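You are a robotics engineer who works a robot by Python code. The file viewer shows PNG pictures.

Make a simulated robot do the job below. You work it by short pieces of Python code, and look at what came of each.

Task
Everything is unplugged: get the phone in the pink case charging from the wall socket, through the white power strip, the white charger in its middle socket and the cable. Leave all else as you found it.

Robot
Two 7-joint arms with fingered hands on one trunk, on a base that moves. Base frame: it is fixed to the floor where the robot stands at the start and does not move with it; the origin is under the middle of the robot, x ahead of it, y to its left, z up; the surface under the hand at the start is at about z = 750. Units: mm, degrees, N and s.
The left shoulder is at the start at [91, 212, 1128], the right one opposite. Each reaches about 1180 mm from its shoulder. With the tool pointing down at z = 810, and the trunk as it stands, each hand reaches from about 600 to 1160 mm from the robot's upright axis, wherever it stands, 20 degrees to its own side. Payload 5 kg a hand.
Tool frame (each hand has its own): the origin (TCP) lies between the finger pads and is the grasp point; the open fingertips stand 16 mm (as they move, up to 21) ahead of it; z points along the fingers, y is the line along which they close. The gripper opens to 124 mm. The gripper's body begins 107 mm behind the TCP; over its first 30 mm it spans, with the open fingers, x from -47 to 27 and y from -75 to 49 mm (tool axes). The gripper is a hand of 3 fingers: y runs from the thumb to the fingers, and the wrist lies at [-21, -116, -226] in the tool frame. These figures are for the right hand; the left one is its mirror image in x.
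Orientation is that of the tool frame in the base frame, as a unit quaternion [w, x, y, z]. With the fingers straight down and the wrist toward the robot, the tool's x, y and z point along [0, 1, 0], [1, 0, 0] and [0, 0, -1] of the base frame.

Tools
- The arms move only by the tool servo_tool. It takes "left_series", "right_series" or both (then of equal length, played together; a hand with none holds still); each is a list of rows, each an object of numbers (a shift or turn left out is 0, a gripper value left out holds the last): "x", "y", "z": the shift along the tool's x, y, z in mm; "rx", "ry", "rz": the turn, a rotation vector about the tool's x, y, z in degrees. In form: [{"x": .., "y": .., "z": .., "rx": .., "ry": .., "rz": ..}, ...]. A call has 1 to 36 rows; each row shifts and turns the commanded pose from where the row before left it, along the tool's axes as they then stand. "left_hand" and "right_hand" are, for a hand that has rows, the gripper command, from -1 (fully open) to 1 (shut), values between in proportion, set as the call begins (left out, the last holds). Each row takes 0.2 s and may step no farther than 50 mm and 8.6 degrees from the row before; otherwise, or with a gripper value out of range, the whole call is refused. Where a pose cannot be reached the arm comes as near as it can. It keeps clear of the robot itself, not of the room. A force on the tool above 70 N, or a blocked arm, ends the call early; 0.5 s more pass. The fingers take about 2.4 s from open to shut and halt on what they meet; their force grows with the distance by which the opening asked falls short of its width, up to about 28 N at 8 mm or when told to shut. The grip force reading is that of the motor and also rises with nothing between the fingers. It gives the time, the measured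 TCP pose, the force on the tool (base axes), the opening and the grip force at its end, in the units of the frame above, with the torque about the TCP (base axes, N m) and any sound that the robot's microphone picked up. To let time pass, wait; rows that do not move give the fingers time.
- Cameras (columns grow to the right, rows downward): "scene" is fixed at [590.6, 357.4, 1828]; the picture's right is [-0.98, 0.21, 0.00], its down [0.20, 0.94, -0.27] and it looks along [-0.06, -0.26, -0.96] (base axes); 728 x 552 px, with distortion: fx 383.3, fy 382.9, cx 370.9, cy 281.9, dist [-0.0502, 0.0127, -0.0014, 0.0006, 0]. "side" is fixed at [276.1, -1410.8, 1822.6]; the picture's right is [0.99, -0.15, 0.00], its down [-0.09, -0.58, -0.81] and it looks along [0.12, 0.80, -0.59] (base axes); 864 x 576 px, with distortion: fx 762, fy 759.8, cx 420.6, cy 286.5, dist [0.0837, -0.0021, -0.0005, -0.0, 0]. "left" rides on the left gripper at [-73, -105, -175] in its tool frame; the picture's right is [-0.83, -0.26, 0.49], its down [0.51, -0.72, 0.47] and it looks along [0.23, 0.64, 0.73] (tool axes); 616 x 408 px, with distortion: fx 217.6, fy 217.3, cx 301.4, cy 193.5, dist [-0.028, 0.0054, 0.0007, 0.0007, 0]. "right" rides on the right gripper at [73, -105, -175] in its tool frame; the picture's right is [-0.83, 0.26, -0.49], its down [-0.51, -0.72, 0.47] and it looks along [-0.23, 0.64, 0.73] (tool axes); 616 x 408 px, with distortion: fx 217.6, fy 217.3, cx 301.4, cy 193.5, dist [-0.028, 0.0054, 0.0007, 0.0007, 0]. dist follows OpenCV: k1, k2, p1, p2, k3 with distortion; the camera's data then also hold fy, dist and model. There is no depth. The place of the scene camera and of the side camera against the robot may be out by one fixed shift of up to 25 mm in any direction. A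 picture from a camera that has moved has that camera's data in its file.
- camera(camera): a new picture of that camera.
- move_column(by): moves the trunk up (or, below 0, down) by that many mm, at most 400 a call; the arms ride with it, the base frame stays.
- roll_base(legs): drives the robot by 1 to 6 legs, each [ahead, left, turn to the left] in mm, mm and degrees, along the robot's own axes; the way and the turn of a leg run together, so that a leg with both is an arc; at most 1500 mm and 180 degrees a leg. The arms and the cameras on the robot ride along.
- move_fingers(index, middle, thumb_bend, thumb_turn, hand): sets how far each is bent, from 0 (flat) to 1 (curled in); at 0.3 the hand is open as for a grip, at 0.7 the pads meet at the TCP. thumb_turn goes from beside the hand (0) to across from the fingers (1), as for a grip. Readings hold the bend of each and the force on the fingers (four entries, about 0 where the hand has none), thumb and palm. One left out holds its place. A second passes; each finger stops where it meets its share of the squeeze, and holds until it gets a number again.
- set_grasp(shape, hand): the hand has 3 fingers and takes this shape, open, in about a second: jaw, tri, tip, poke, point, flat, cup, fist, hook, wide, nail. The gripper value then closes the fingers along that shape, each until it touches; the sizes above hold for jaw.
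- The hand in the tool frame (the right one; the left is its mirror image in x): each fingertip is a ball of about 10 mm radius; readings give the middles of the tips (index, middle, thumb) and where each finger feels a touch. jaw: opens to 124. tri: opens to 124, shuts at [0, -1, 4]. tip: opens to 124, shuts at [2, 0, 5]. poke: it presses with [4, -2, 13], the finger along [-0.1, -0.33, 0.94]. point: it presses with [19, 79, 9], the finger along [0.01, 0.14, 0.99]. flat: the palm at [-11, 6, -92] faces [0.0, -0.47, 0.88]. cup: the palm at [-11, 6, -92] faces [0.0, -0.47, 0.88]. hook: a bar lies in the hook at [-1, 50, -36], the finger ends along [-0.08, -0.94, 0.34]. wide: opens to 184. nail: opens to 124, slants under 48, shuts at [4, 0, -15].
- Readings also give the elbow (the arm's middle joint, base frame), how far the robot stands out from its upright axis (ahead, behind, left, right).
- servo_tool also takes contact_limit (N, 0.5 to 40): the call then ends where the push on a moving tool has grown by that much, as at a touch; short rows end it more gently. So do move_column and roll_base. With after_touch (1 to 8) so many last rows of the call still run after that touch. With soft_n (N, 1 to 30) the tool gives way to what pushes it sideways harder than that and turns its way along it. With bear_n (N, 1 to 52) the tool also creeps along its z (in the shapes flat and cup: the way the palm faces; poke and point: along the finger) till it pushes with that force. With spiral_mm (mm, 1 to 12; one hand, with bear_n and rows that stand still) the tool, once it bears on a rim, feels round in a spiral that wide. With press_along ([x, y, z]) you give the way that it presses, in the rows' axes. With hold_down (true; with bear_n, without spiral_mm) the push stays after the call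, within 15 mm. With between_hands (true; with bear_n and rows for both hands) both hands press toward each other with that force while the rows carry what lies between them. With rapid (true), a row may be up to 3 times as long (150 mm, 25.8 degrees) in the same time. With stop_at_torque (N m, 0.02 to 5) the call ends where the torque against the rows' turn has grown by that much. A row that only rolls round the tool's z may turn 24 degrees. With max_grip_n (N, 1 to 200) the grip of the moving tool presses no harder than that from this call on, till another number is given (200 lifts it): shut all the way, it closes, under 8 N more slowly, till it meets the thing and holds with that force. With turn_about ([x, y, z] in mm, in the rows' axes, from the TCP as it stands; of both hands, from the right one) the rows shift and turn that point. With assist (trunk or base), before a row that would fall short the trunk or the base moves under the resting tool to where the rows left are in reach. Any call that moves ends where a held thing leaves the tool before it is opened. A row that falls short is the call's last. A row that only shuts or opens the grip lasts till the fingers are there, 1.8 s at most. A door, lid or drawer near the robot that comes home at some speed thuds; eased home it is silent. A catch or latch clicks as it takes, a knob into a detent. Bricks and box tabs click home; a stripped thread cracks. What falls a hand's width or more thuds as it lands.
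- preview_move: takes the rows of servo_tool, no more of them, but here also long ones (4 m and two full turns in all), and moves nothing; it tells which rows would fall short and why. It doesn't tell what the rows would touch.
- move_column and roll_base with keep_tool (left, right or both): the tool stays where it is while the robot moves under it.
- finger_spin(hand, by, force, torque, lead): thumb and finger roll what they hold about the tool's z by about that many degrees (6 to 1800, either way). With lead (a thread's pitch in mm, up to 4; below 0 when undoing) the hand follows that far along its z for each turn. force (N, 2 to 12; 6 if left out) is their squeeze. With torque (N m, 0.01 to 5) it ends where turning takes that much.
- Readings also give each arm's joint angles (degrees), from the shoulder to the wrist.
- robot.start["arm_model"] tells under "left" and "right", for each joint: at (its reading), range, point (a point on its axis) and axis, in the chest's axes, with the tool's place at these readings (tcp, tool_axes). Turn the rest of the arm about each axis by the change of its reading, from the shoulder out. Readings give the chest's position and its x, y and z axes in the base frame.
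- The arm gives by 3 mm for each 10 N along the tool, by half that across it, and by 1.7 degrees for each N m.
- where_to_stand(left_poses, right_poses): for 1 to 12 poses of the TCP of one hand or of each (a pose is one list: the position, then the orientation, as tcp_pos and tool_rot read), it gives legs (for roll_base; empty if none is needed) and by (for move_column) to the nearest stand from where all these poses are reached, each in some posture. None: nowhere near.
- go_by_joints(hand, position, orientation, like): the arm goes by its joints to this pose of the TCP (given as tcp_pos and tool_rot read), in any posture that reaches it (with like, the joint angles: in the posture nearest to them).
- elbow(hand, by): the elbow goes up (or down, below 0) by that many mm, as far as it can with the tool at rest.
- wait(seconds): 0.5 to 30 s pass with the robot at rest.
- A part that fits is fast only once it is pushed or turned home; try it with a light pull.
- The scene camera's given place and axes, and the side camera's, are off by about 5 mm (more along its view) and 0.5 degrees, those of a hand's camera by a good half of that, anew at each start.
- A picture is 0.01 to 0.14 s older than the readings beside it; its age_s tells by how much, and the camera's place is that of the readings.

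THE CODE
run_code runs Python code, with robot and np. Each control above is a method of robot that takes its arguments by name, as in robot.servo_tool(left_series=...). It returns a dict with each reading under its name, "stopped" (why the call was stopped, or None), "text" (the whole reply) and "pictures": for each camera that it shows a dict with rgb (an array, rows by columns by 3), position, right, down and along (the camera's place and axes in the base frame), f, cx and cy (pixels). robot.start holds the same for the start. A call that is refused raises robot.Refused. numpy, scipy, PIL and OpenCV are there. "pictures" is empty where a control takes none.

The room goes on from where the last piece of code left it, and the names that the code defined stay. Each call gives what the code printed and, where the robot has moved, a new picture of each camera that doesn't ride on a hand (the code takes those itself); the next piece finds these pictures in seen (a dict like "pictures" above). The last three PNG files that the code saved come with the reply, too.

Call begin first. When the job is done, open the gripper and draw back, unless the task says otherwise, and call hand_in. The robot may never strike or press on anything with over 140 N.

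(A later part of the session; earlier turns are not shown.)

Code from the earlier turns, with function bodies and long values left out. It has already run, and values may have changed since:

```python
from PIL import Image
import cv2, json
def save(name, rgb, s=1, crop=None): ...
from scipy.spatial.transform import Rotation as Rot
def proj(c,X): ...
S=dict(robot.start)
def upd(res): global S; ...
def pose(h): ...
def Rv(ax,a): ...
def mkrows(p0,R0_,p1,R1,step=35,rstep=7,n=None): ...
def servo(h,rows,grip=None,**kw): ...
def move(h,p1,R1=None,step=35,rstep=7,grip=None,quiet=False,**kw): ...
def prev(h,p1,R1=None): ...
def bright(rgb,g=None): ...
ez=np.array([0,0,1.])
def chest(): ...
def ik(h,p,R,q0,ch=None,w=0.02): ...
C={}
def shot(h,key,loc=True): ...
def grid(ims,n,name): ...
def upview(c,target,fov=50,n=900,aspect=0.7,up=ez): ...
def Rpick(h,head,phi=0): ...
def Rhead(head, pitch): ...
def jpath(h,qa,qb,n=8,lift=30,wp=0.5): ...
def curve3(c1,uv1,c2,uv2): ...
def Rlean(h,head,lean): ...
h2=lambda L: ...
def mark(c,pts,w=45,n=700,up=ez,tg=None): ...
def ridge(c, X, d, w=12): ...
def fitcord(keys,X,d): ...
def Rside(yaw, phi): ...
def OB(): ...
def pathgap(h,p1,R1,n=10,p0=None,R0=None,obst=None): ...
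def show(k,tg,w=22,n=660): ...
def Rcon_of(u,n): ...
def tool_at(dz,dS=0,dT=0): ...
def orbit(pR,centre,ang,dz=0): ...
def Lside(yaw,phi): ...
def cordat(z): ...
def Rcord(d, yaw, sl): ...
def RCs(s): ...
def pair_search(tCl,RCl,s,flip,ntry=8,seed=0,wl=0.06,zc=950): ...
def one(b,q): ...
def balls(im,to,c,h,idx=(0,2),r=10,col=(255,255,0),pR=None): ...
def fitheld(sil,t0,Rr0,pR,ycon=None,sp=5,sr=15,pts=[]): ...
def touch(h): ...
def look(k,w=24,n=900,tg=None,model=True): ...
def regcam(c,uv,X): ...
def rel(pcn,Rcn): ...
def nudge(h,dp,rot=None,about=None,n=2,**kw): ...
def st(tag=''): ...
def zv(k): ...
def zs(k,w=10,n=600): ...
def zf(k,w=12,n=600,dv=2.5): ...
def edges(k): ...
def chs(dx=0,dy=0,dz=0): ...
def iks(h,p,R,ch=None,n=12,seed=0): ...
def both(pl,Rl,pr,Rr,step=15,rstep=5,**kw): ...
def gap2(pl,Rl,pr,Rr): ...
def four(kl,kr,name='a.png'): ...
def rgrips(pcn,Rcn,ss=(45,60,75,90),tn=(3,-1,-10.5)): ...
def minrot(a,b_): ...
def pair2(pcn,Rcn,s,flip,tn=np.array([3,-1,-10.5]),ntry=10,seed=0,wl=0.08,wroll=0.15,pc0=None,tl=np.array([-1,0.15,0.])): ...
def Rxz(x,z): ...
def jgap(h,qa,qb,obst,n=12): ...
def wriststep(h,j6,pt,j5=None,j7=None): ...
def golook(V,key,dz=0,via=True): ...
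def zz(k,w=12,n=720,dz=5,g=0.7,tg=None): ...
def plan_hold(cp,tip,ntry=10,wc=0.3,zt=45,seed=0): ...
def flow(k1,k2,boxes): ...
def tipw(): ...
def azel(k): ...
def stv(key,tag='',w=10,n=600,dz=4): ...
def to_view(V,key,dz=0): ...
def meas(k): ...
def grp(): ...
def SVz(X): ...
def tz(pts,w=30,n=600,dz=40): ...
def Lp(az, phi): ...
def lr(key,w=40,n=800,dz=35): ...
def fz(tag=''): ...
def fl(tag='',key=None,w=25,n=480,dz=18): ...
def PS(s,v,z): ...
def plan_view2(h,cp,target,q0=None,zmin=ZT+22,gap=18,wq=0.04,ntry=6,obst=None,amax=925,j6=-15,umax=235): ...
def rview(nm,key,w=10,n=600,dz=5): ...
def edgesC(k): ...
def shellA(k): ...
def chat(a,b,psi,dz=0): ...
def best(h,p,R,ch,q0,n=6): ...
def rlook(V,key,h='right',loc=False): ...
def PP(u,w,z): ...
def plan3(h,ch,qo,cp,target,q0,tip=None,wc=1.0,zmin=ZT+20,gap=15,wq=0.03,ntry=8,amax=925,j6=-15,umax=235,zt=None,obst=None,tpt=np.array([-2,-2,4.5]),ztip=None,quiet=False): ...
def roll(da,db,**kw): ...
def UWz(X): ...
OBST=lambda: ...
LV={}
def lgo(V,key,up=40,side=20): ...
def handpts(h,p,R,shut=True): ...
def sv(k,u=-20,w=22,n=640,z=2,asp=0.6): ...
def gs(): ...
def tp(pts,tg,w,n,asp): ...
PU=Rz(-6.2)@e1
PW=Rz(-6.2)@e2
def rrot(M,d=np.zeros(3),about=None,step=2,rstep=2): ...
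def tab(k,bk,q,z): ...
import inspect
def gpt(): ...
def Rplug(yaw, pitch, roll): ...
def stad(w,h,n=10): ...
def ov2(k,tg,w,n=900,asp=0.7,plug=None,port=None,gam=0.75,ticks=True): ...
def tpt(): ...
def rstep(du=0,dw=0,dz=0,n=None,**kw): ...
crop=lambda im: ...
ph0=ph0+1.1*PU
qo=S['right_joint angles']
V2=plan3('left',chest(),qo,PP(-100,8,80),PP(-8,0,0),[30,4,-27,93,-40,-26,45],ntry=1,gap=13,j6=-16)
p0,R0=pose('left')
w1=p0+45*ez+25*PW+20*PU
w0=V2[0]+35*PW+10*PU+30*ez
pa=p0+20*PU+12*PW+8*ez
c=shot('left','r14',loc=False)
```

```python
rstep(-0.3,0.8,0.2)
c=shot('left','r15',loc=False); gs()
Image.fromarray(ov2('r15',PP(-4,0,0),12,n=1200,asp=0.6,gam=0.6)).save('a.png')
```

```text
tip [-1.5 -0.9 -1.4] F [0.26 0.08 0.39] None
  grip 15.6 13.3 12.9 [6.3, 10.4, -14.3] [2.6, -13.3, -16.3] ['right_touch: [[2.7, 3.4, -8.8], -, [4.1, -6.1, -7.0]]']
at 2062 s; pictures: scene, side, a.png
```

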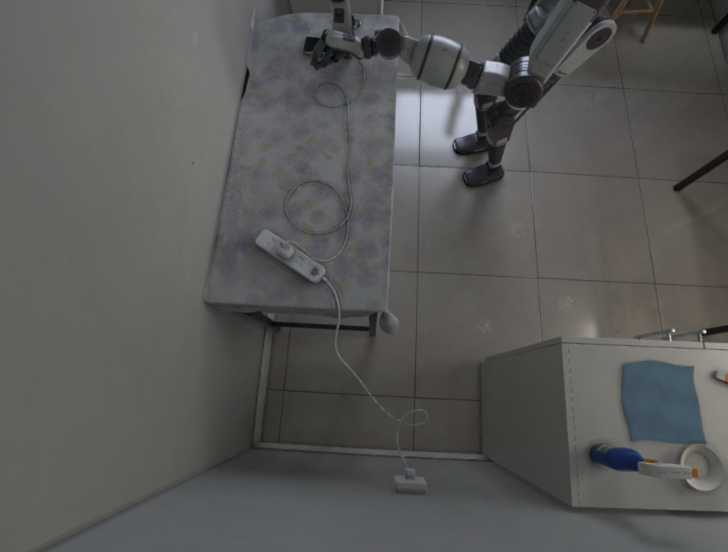

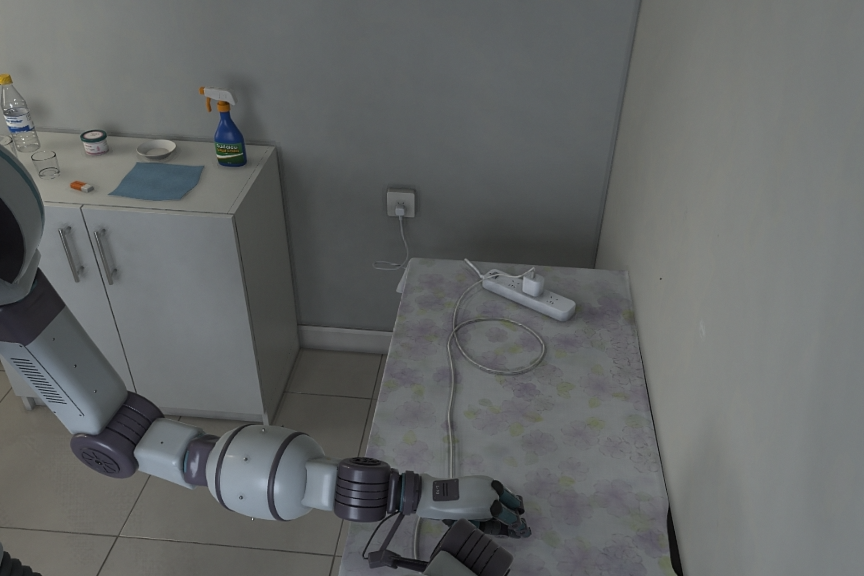

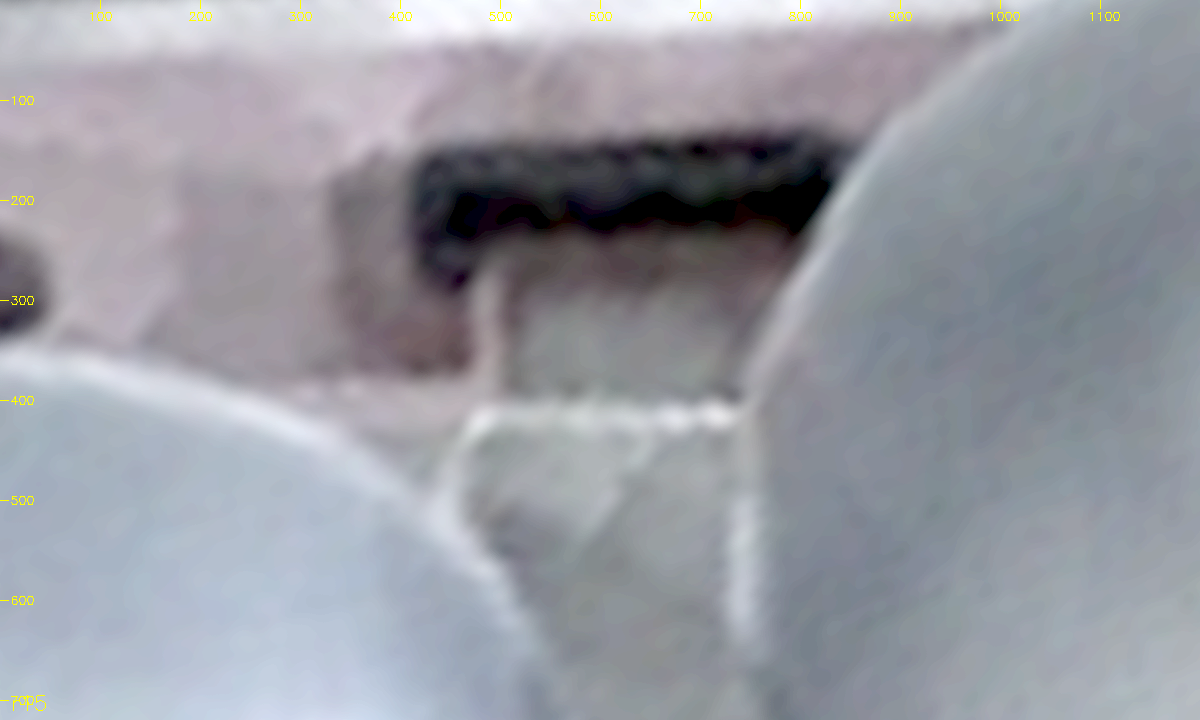

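```python
def upraw(k,ref,tg,w=12,n=600,asp=0.6):
    c=dict(C[ref]); c['rgb']=C[k]['rgb']; return upview(c,tg,w,n=n,aspect=asp)[0]
def track(k,ref,box,tg=None,w=12,n=1200,asp=0.6,sr=90):
    tg=PP(-4,0,0) if tg is None else tg
    A=cv2.GaussianBlur(upraw(ref,ref,tg,w,n,asp).mean(2).astype(np.float32),(0,0),3); B=cv2.GaussianBlur(upraw(k,ref,tg,w,n,asp).mean(2).astype(np.float32),(0,0),3)
    x0,y0,x1,y1=box; T=A[y0:y1,x0:x1]; X0,Y0=max(0,x0-sr),max(0,y0-sr)
    r=cv2.matchTemplate(B[Y0:y1+sr,X0:x1+sr],T,cv2.TM_CCOEFF_NORMED); _,mx,_,loc=cv2.minMaxLoc(r)
    return np.array([loc[0]+X0-x0,loc[1]+Y0-y0])*2*w/n,round(mx,2)
BP=(440,370,700,560); BF=(0,30,400,330)
rstep(0,0.5,0); shot('left','r16',loc=False); print('plug',track('r16','r15',BP),'phone',track('r16','r15',BF))
```

```text
tip [ 0.4  0.9 -1.7] F [ 0.02 -0.67 -0.16] None
plug (array([-1.  ,  0.06]), 0.95) phone (array([ 0.  , -0.14]), 0.81)
at 2063 s; pictures: scene, side
```

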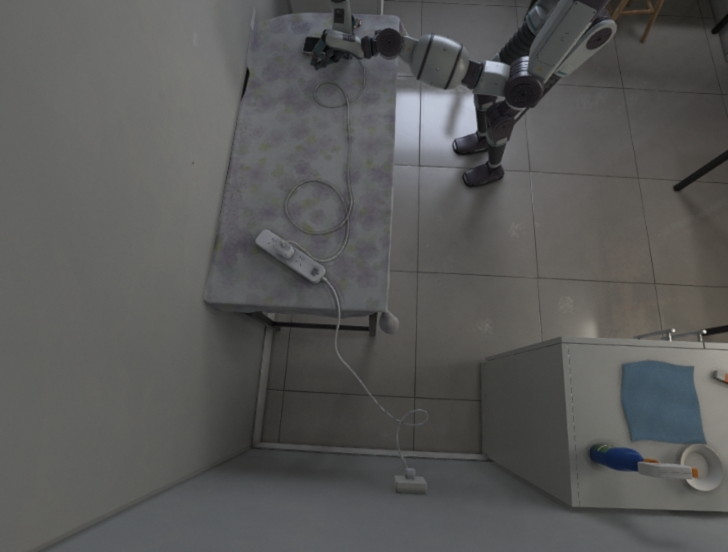

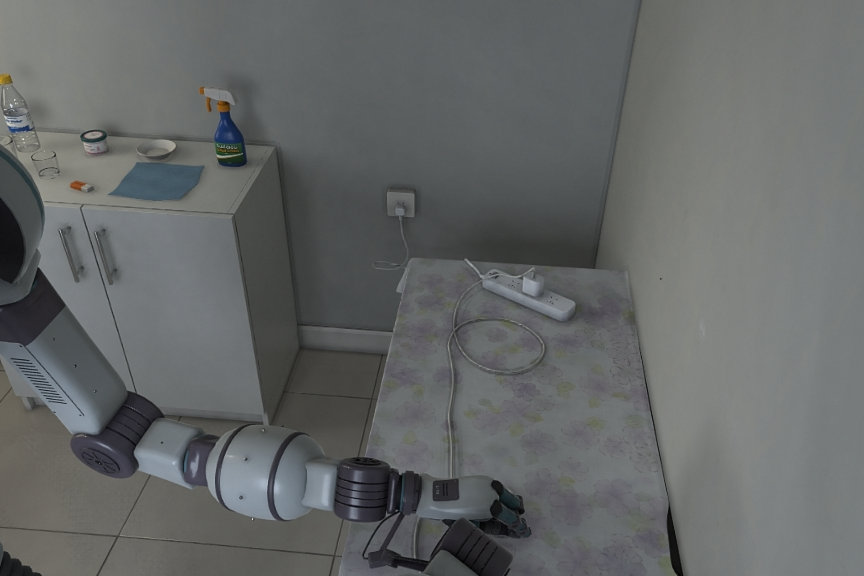

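```python
Image.fromarray(ov2('r16',PP(-4,0,0),12,n=1200,asp=0.6,gam=0.6)).save('a.png'); gs()
```

```text
grip 15.8 13.2 13.1 [6.3, 10.4, -14.3] [2.6, -13.3, -16.3] ['right_touch: [[3.3, 3.0, -8.9], -, [3.6, -6.6, -6.2]]']
at 2063 s; pictures: a.png
```

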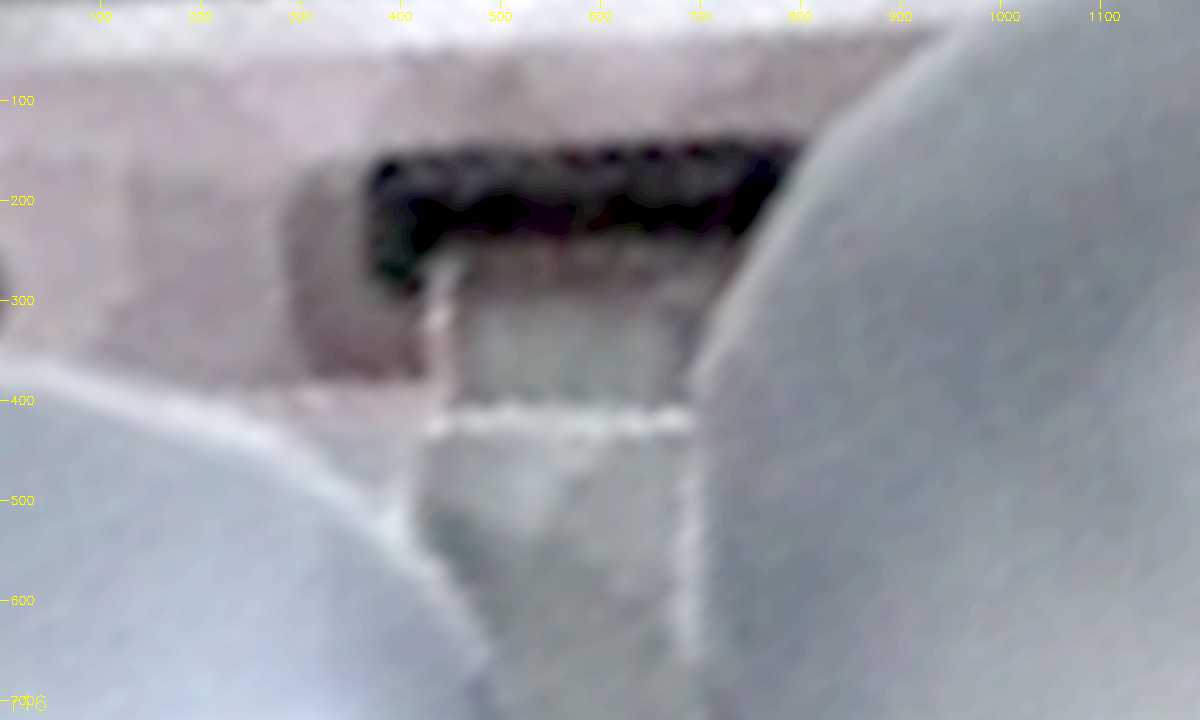

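```python
a=C['r15']['rgb']; b=C['r16']['rgb']
crop=lambda im: cv2.resize(bright(im[120:408,250:616]),None,fx=4,fy=4,interpolation=cv2.INTER_CUBIC)
ga=crop(a).mean(2).astype(np.uint8); gb=crop(b).mean(2).astype(np.uint8)
Image.fromarray(np.dstack([ga,gb,gb])).save('a.png')
```

```text
at 2063 s; pictures: a.png
```

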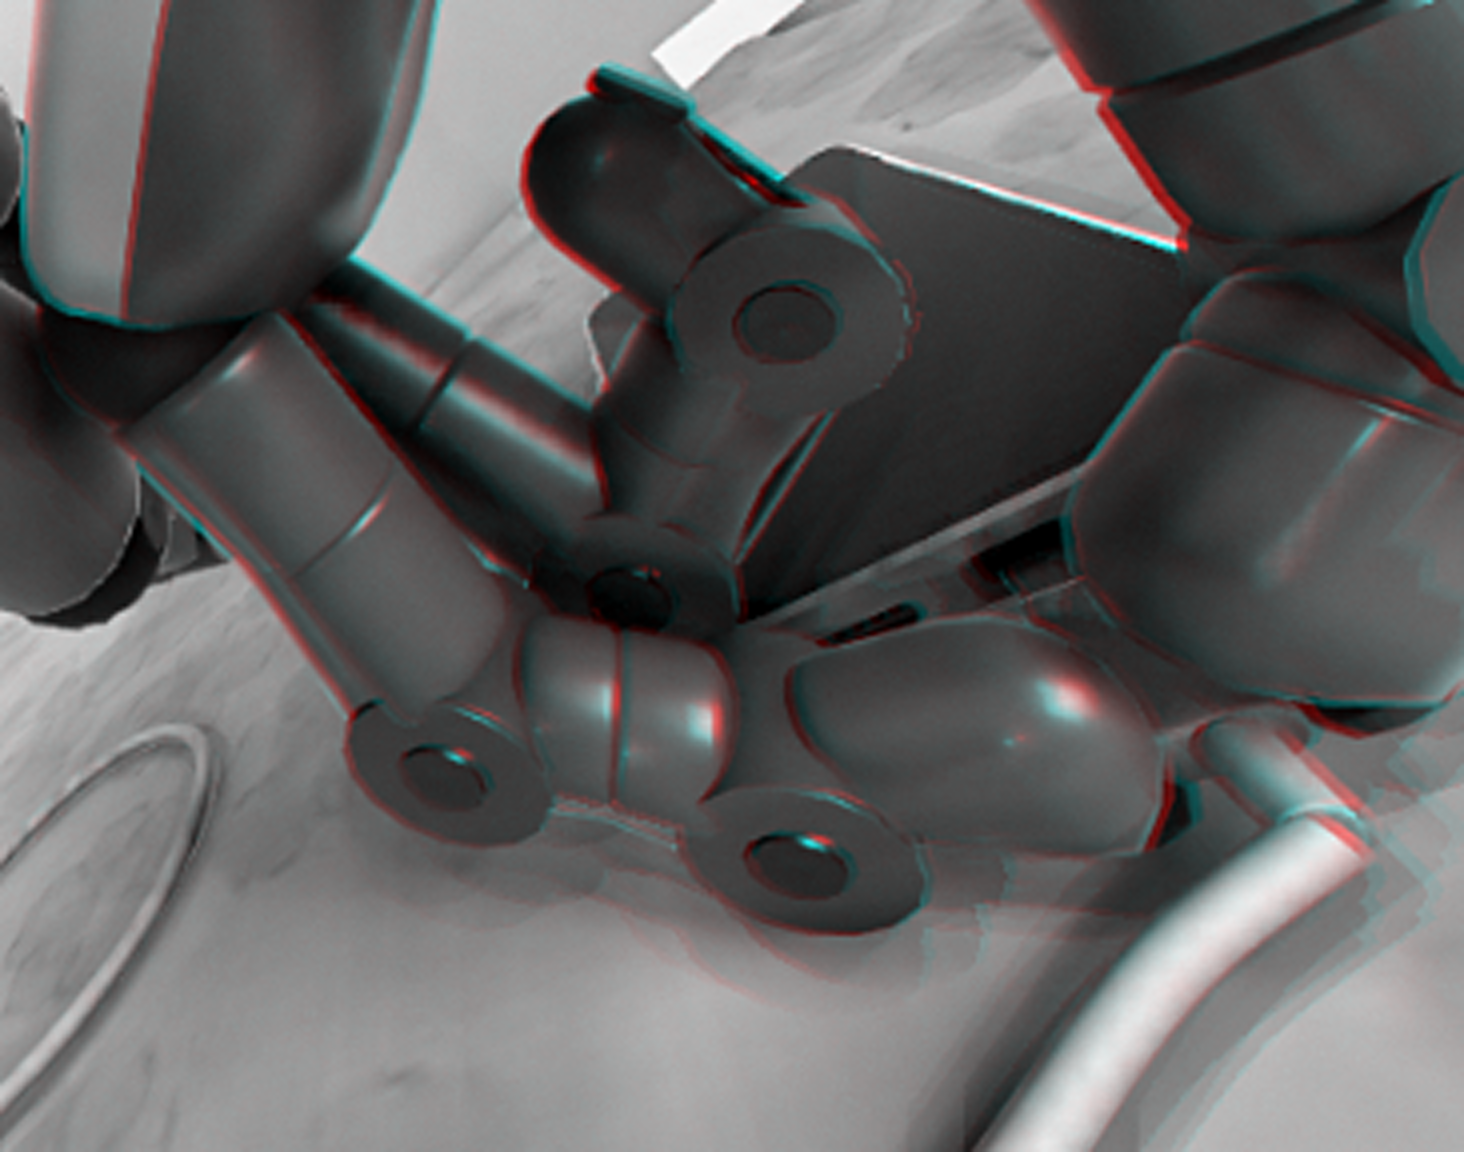

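```python
ph0=ph0+1.0*PW
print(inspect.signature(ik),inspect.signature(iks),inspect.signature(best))
RB0=Rpick('left',-6.2)
ti=np.array([-4.0,6.7,5.2]); tt=np.array([0.3,-8.2,2.8])
RB=Rv(PU,0)@RB0
for yaw in [-16,16]:
    for rl in [-9,9]:
        R_=Rv(PU,rl)@Rv(ez,yaw)@RB0; M=np.stack([PU,PW,ez]); print(yaw,rl,(M@R_@(ti-tt)).round(1))
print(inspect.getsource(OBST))
```

```text
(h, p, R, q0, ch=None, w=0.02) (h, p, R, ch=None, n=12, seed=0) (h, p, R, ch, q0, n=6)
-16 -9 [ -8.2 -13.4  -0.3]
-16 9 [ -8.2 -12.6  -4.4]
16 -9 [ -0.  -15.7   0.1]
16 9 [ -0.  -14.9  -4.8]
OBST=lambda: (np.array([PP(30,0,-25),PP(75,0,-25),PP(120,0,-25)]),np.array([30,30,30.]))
at 2063 s; pictures: none, as the robot has not moved
```

```python
RB=Rv(PU,-9)@Rv(ez,16)@RB0; TM=(ti+tt)/2
pB=PP(175,0,5.5)-RB@TM
p0,R0=pose('left'); w0=p0+30*PW+15*PU+30*ez; w1=pB+60*ez+10*PU
print(pathgap('left',w0,R0),pathgap('left',w1,RB,p0=w0,R0=R0),pathgap('left',pB,RB,p0=w1,R0=RB))
q=np.array(S['left_joint angles'])
rv=Rot.from_matrix(R0.T@RB).as_rotvec()
for t in np.linspace(0,1,7):
    r=ik('left',w0+(w1-w0)*t,R0@Rot.from_rotvec(rv*t).as_matrix(),q); q=r[0] if isinstance(r,tuple) else r; print(np.round(q),r[1:] if isinstance(r,tuple) else '')
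```

```text
path gap 13 zmin 779 amax 728 rot 0
path gap 37 zmin 804 amax 837 rot 89
path gap 15 zmin 744 amax 837 rot 0
13.437119379843494 36.83357412452895 14.607818038633283
[ 32.   9. -29.  94. -36. -27.  41.] (np.float64(0.0021828787757642468),)
[ 44.  21. -44.  93. -13. -29.  34.] (np.float64(0.006592676443756966),)
[ 60.  27. -61.  89.  11. -25.  27.] (np.float64(0.007913647443402252),)
[ 82.  28. -88.  81.  38. -15.  20.] (np.float64(0.01681061294364),)
[ 77.  21. -73.  71.  86. -31. -40.] (np.float64(0.02734978927161897),)
[ 79.  12. -69.  55.  98. -49. -61.] (np.float64(0.008881580306904495),)
[ 86.  -5. -66.  23. 104. -68. -81.] (np.float64(0.02874568223146401),)
at 2063 s; pictures: none, as the robot has not moved
```

```python
RB=Rv(PW,-5)@Rv(PU,-9)@Rv(ez,16)@RB0; print(np.stack([PU,PW,ez])@RB)
pB=PP(168,0,5.5)-RB@TM; w1=pB+45*ez
shot('right','rr16',loc=False)
prev('left',w1,RB)
move('left',w0,R0,step=12,quiet=True); move('left',w1,RB,step=20,rstep=4)
upd(robot.wait(seconds=0.5)); c=shot('left','b1',loc=False); cr=shot('right','rr17',loc=False); print(UWz(c['position']),S['left_mean force'],S['right_mean force'],UWz(tpt())); gs()
im=c['rgb'].copy(); im=cv2.resize(bright(im),None,fx=2.5,fy=2.5,interpolation=cv2.INTER_CUBIC)
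for X in [PP(u,w,4.3) for u in (0,75,150) for w in (-38,0,38)]: cv2.circle(im,tuple(np.round((proj(c,X)+.5)*2.5).astype(int)),3,(255,0,0),-1)
Image.fromarray(im).save('a.png'); save('b.png',bright(cr['rgb']),2)
```

```text
[[ 0.96  0.26  0.09]
 [ 0.27 -0.95 -0.16]
 [ 0.04  0.17 -0.98]]
every row is in reach
left fingertips at the last pose, as now bent (base frame): [[574.0, -857.0, 807.0], [590.0, -836.0, 881.0], [579.0, -842.0, 807.0]]
left t 2069.5 p [ 578.2 -850.5  809.7] y [-0.08 -0.98  0.17] z [ 0.02 -0.17 -0.98] F [0.0, 0.3, -0.4] w 0.0 g 9.9 J [106.3, -4.5, -147.8, 41.1, 20.2, 46.7, 73.0] el [271.4, -527.8, 1256.6] stop None
   err [ 0.44 -1.62 -1.24] 0.2
[ 54.2 102.8 204.7] [0.4, 0.21, -0.09] [-0.02, 0.31, 0.87] [ 0.4 -0.1 -1.6]
  grip 15.4 13.7 12.6 [6.3, 10.4, -14.3] [1.9, -13.0, -16.0] ['right_touch: [[3.2, 3.7, -8.3], -, [3.5, -6.0, -8.0]]']
at 2070 s; pictures: scene, side, a.png, b.png
```

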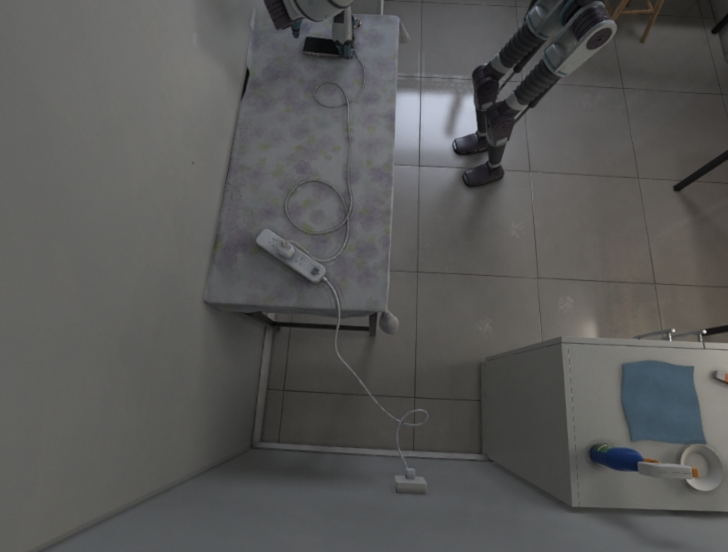

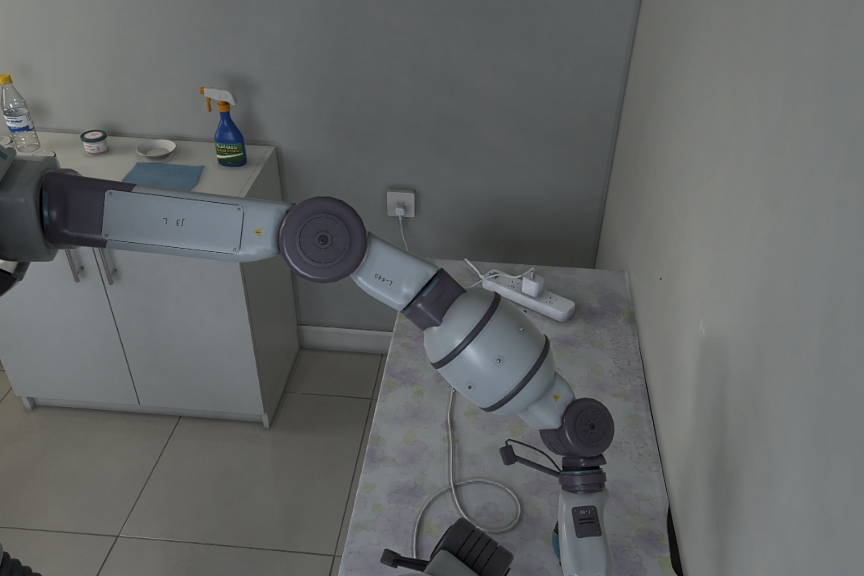

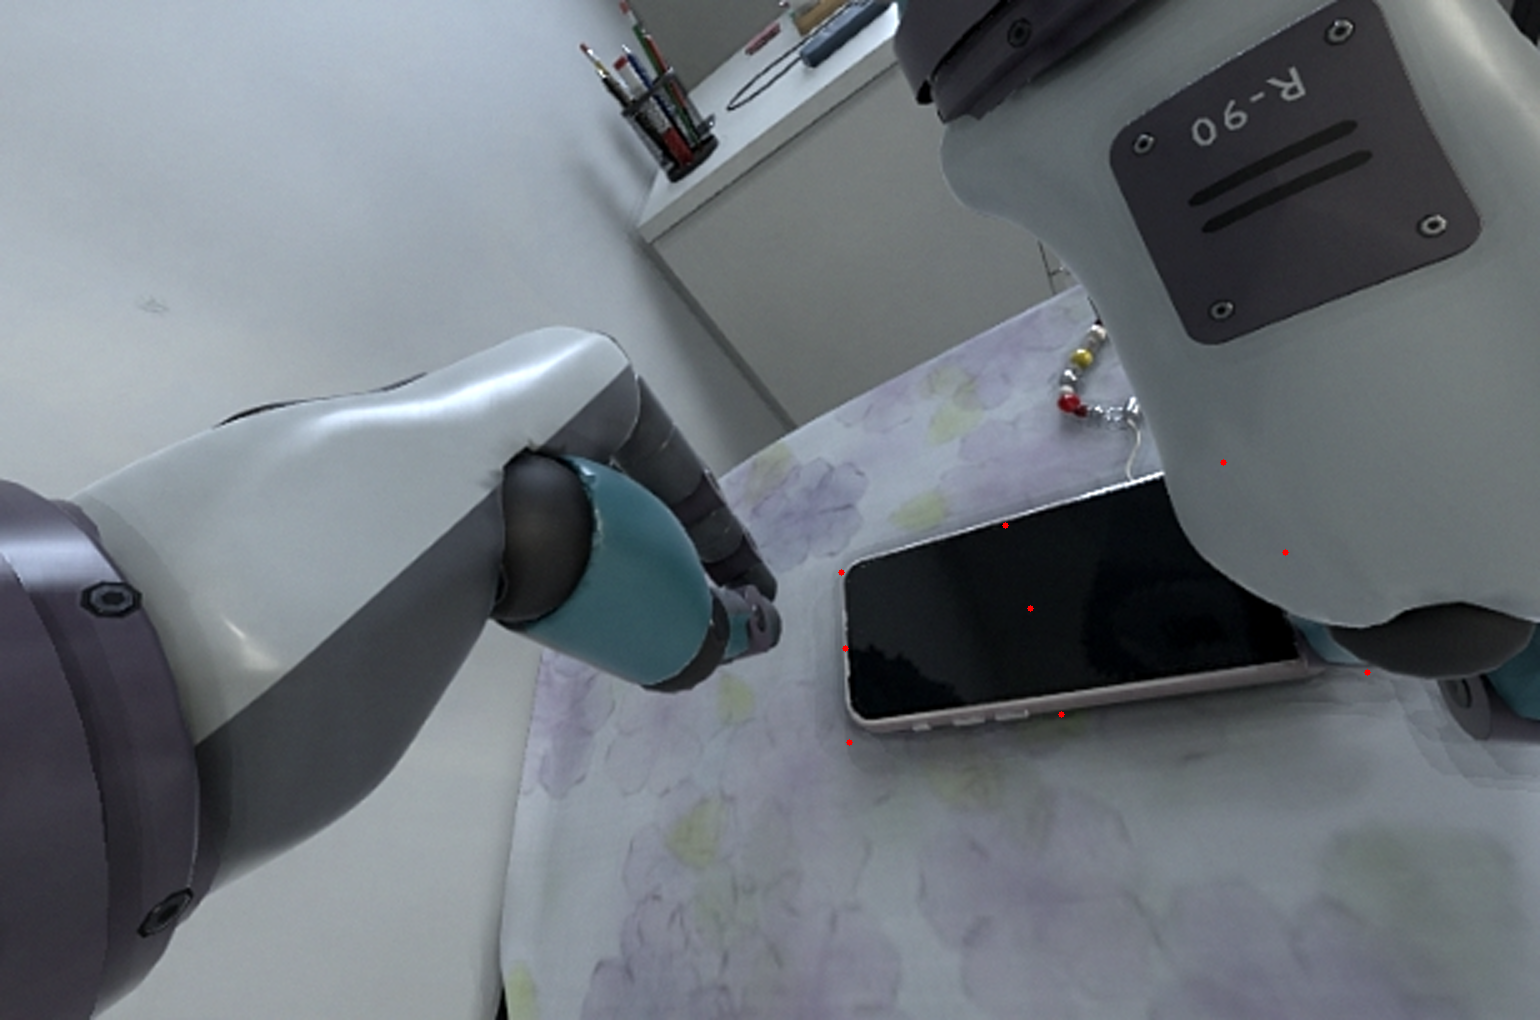

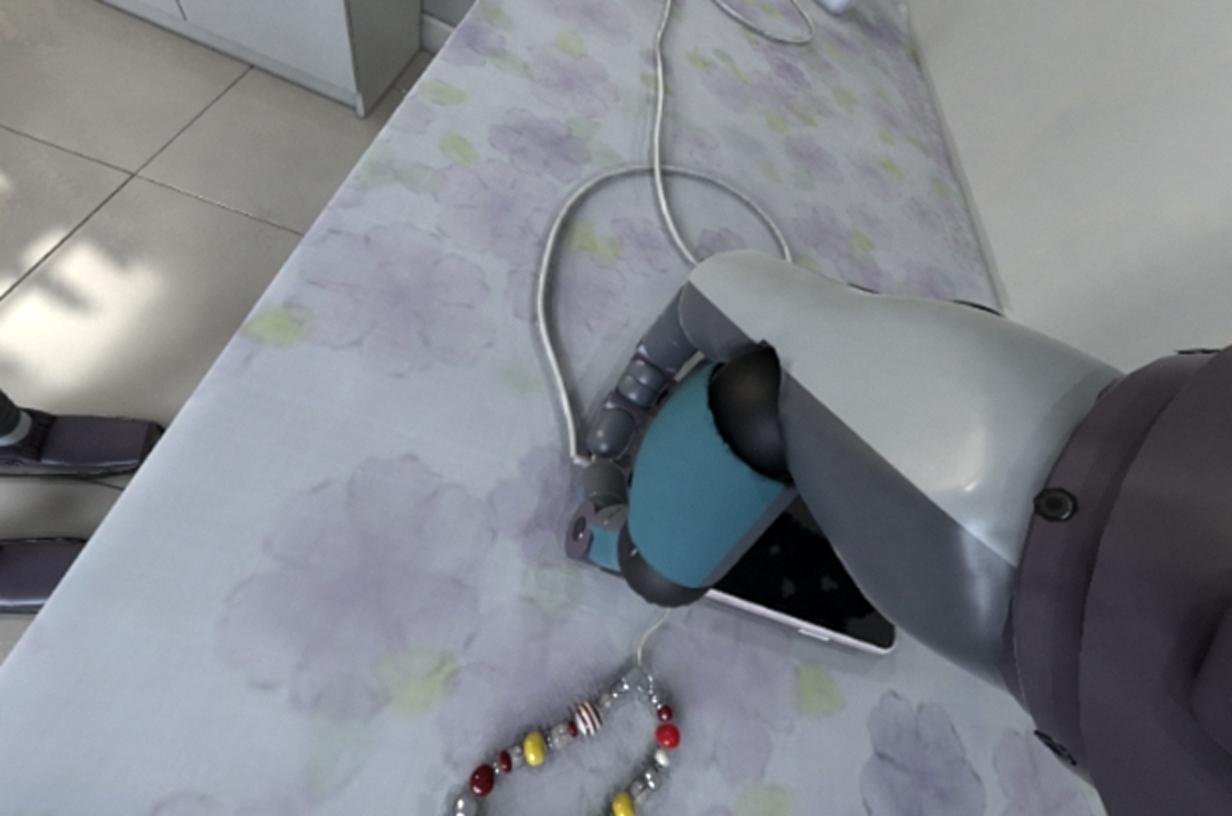

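```python
def topv(k,u,w,W=180,H=110,z=4.0,res=0.15):
    c=C[k]; n=int(W/res); m=int(H/res)
    gu,gw=np.meshgrid(u+(np.arange(n)-n/2)*res,w-(np.arange(m)-m/2)*res)
    P=ph0+gu[...,None]*PU+gw[...,None]*PW+z*ez; uv=proj(c,P.reshape(-1,3)).reshape(m,n,2).astype(np.float32)
    im=np.ascontiguousarray(bright(cv2.remap(c['rgb'],uv[...,0],uv[...,1],cv2.INTER_CUBIC)))
    for a in np.arange(np.ceil((u-W/2)/10)*10,u+W/2,10):
        X=int((a-u+W/2)/res); cv2.line(im,(X,0),(X,10),(255,255,0),1); cv2.putText(im,'%d'%a,(X-12,24),0,0.45,(255,0,0),1)
    for b in np.arange(np.ceil((w-H/2)/10)*10,w+H/2,10):
        Y=int((w+H/2-b)/res); cv2.line(im,(0,Y),(10,Y),(255,255,0),1); cv2.putText(im,'%d'%b,(12,Y+4),0,0.45,(255,0,0),1)
    return im
grid([topv('b1',85,0),topv('rr17',85,-10)],1,'a.png')
```

```text
at 2070 s; pictures: a.png
```

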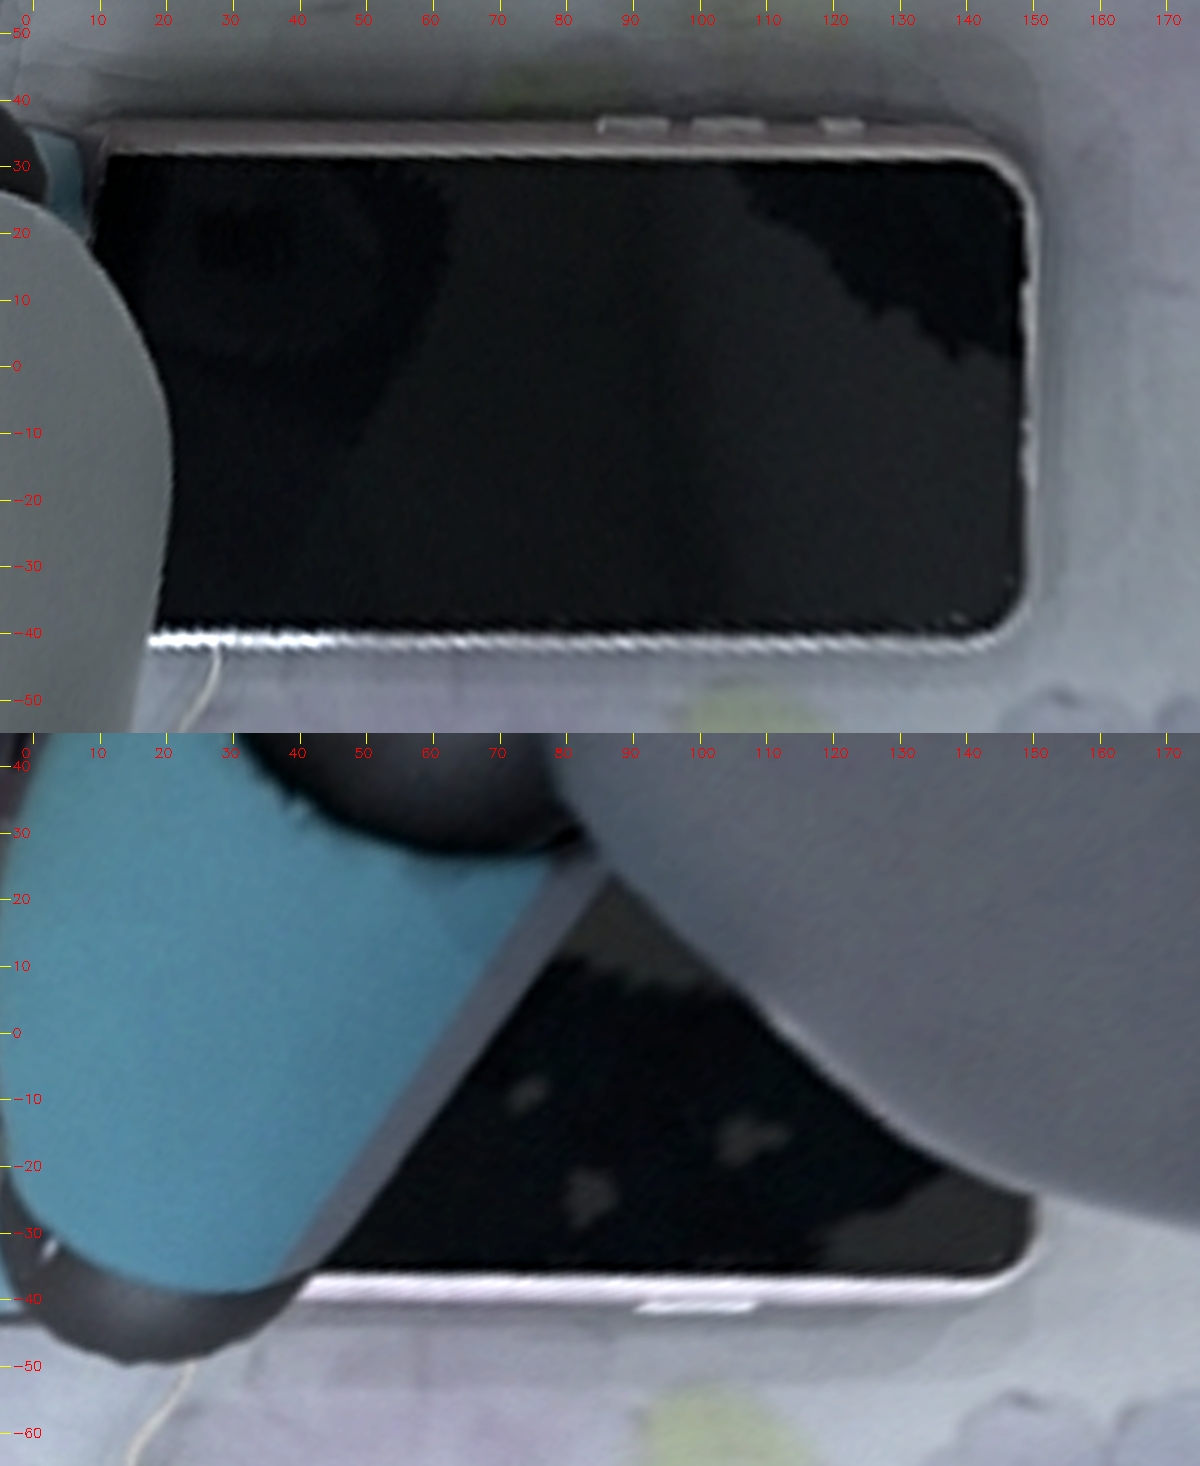

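```python
MM=np.stack([PU,PW,ez])
def ltip():
    p,R=pose('left'); return p+R@TM
def both(w=0.6,tag=''):
    st=S['stopped']; upd(robot.wait(seconds=w)); print(tag,'R',UWz(tpt()),(MM@np.array(S['right_mean force'])).round(1),' L',UWz(ltip()),(MM@np.array(S['left_mean force'])).round(1),'w',S['right_width'],(st or '')[:40],[l for l in S['text'].split('\n') if 'sound' in l or 'heard' in l])
pB=PP(166,-4.5,9)-RB@TM
move('left',pB,RB,step=8); both()
p,R=pose('left'); servo('left',mkrows(np.zeros(3),R,-8*ez,R,1,2),contact_limit=1.5); both(); print(touch('left'))
```

```text
left t 2071.6 p [ 573.  -852.   770.3] y [-0.08 -0.98  0.17] z [ 0.03 -0.17 -0.98] F [0.3, -0.3, 1.4] w 0.0 g 9.6 J [99.3, -3.1, -137.1, 35.6, 5.6, 46.8, 76.9] el [263.6, -524.7, 1202.3] stop None
   err [-1.33  0.41  0.86] 0.11
 R [-1.   0.5 -1.4] [0.4 0.1 0.2]  L [165.4  -4.3   7.9] [ 0.1 -0.3 -0.3] w 0.9  []
 R [-1.   0.5 -1.3] [0.2 0.2 0.3]  L [164.4  -2.5   7.8] [-0.2 -0.2  0.2] w 0.9 stopped in row 3 (left hand): the force  []
[]
at 2074 s; pictures: scene, side
```

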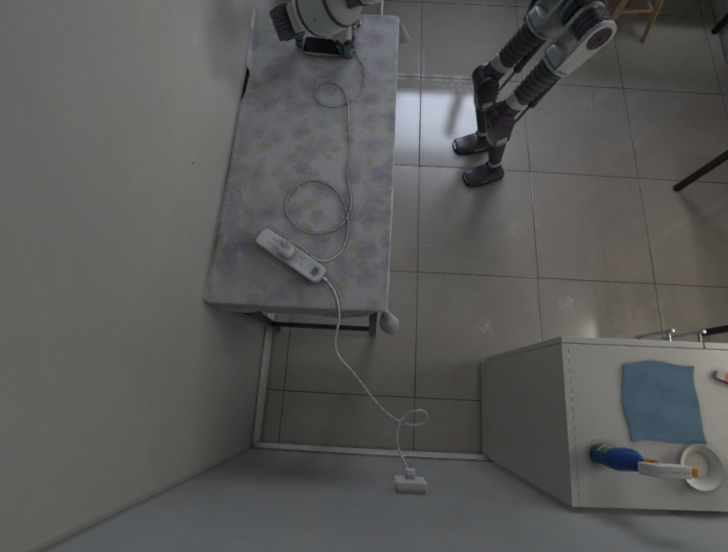

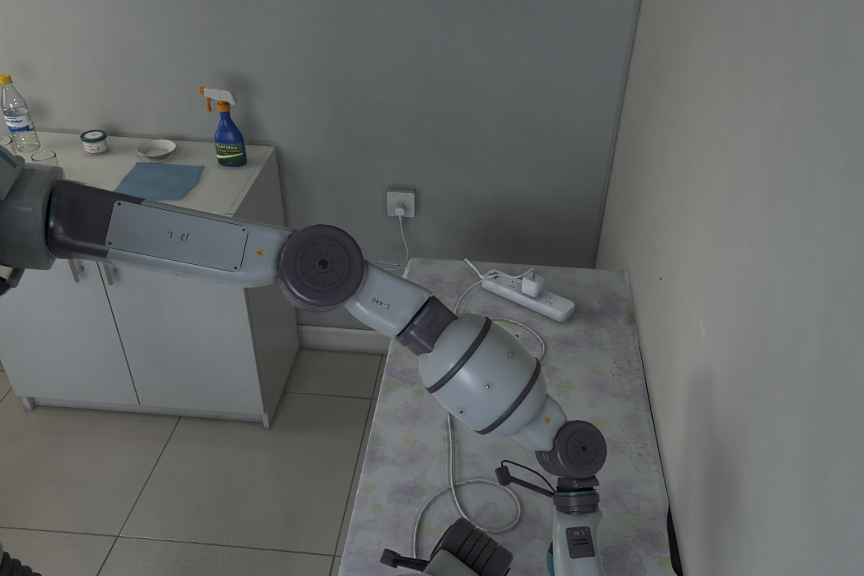

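```python
def lstep(du=0,dw=0,dz=0,n=None,tag='',**kw):
    d=du*PU+dw*PW+dz*ez; p,R=pose('left'); n=n or max(1,int(np.ceil(np.linalg.norm(d)/1.5)))
    v=R.T@d/n; servo('left',[dict(x=float(v[0]),y=float(v[1]),z=float(v[2]))]*n,**kw); both(tag=tag)
for i in range(6):
    lstep(0,-0.5 if i<2 else 0,-1.0)
    if S['left_mean force'][2]>0.8: break
print(touch('left'))
c=shot('left','b2',loc=False); Image.fromarray(topv('b2',130,0,W=120,H=110,res=0.12)).save('a.png')
```

```text
R [-1.1  0.6 -1.4] [0.1 0.3 0.3]  L [164.3  -2.5   7.7] [ 0.1 -0.2  2.5] w 0.9  []
[]
at 2075 s; pictures: scene, side, a.png
```

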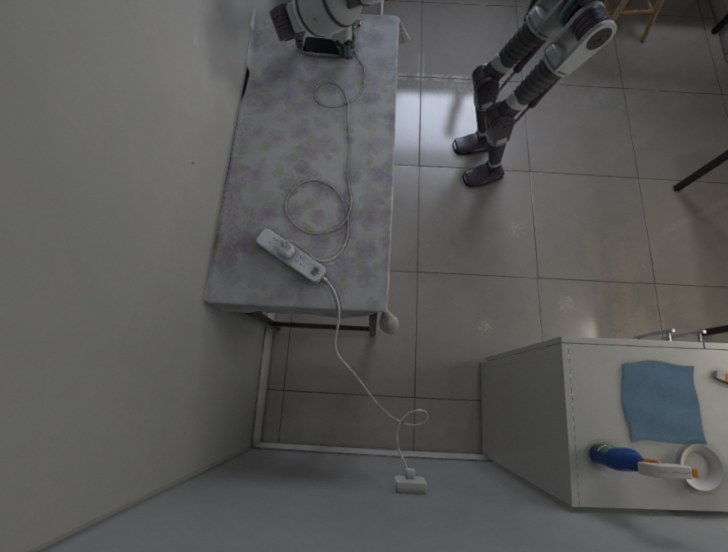

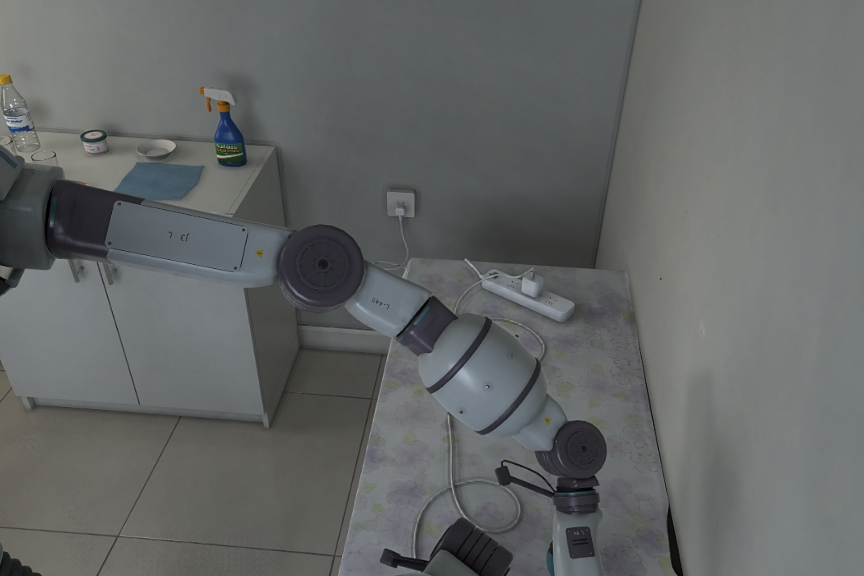

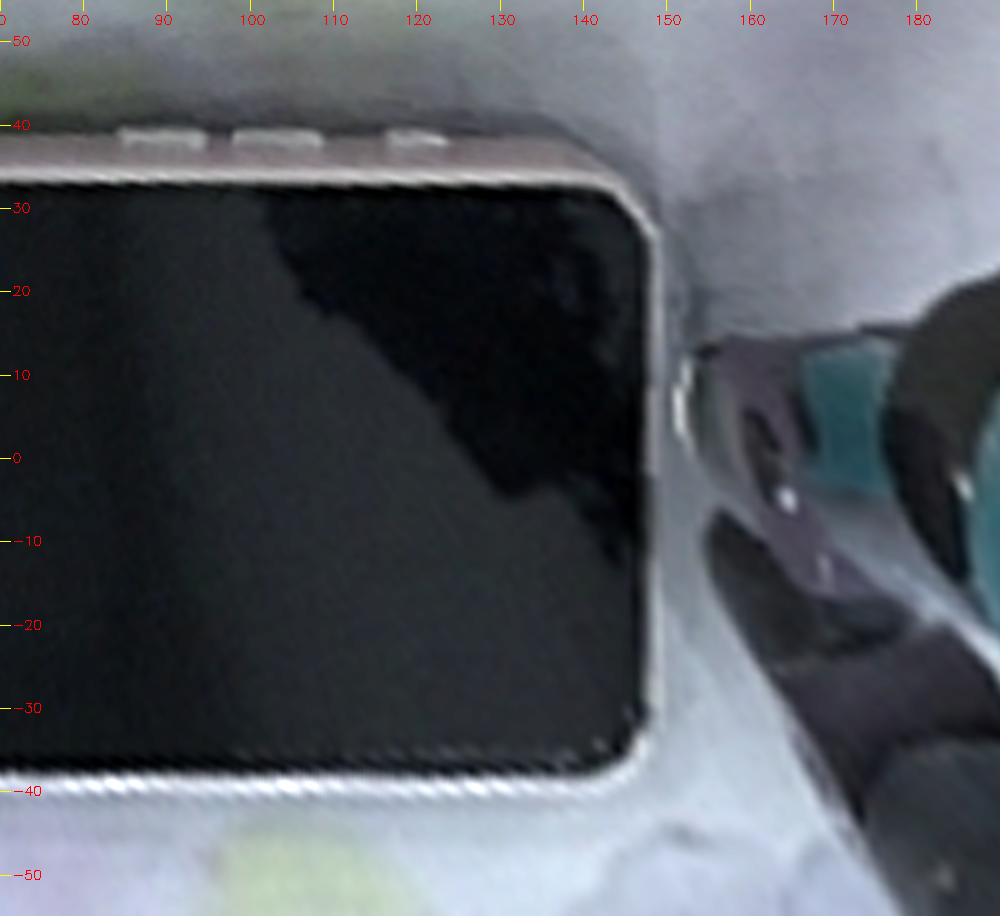

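```python
lstep(0.5,0,1.0); lstep(0,-6.5,0)
shot('right','i0',loc=False)
for i in range(6):
    lstep(-1.0,0,0)
    if (MM@np.array(S['left_mean force']))[0]>1.5: break
print(touch('left')); gs()
c=shot('left','b3',loc=False); shot('right','i1',loc=False)
Image.fromarray(topv('b3',130,0,W=120,H=110,res=0.15)).save('a.png')
save('b.png',bright(C['i1']['rgb']),5,(260,180,470,380))
```

```text
R [-0.9  0.4 -1.3] [-0.1  0.   0. ]  L [164.8  -4.7   7.4] [0.  0.3 0.2] w 0.9  []
 R [-1.   0.5 -1.3] [0.1 0.5 0.3]  L [164.7  -9.5   8.1] [ 0.  -0.3  0.2] w 0.9  []
 R [-1.   0.5 -1.4] [-0.2 -0.   0.3]  L [163.2  -8.9   7.4] [0.1 0.1 0.2] w 0.9  []
 R [-1.4 -0.7 -2. ] [-0.2  0.1  0.2]  L [163.3 -10.    8.1] [-0.3 -0.1 -0.3] w 0.9  []
 R [-1.4 -0.7 -2. ] [-0.   0.1  0.1]  L [160.1 -11.7   7.6] [-0.4  0.2  0. ] w 0.9  []
 R [-1.4 -0.7 -2. ] [ 0.2 -0.5  0.5]  L [160.9 -10.6   8.3] [1.  0.  0.1] w 0.9  []
 R [-1.5 -0.7 -2.1] [-0.2  0.1  0.1]  L [159.8  -9.3   8.3] [ 1.3 -0.2  0.1] w 0.9  []
 R [-1.7 -0.8 -2.1] [-0.9  0.2  0.6]  L [159.2 -10.    9. ] [ 1.6 -0.2  1. ] w 0.9  []
[]
  grip 15.7 13.3 13.0 [6.3, 10.4, -14.3] [1.9, -13.0, -16.0] ['right_touch: [[3.2, 2.4, -9.3], -, [3.4, -6.3, -7.5]]']
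at 2085 s; pictures: scene, side, a.png, b.png
```

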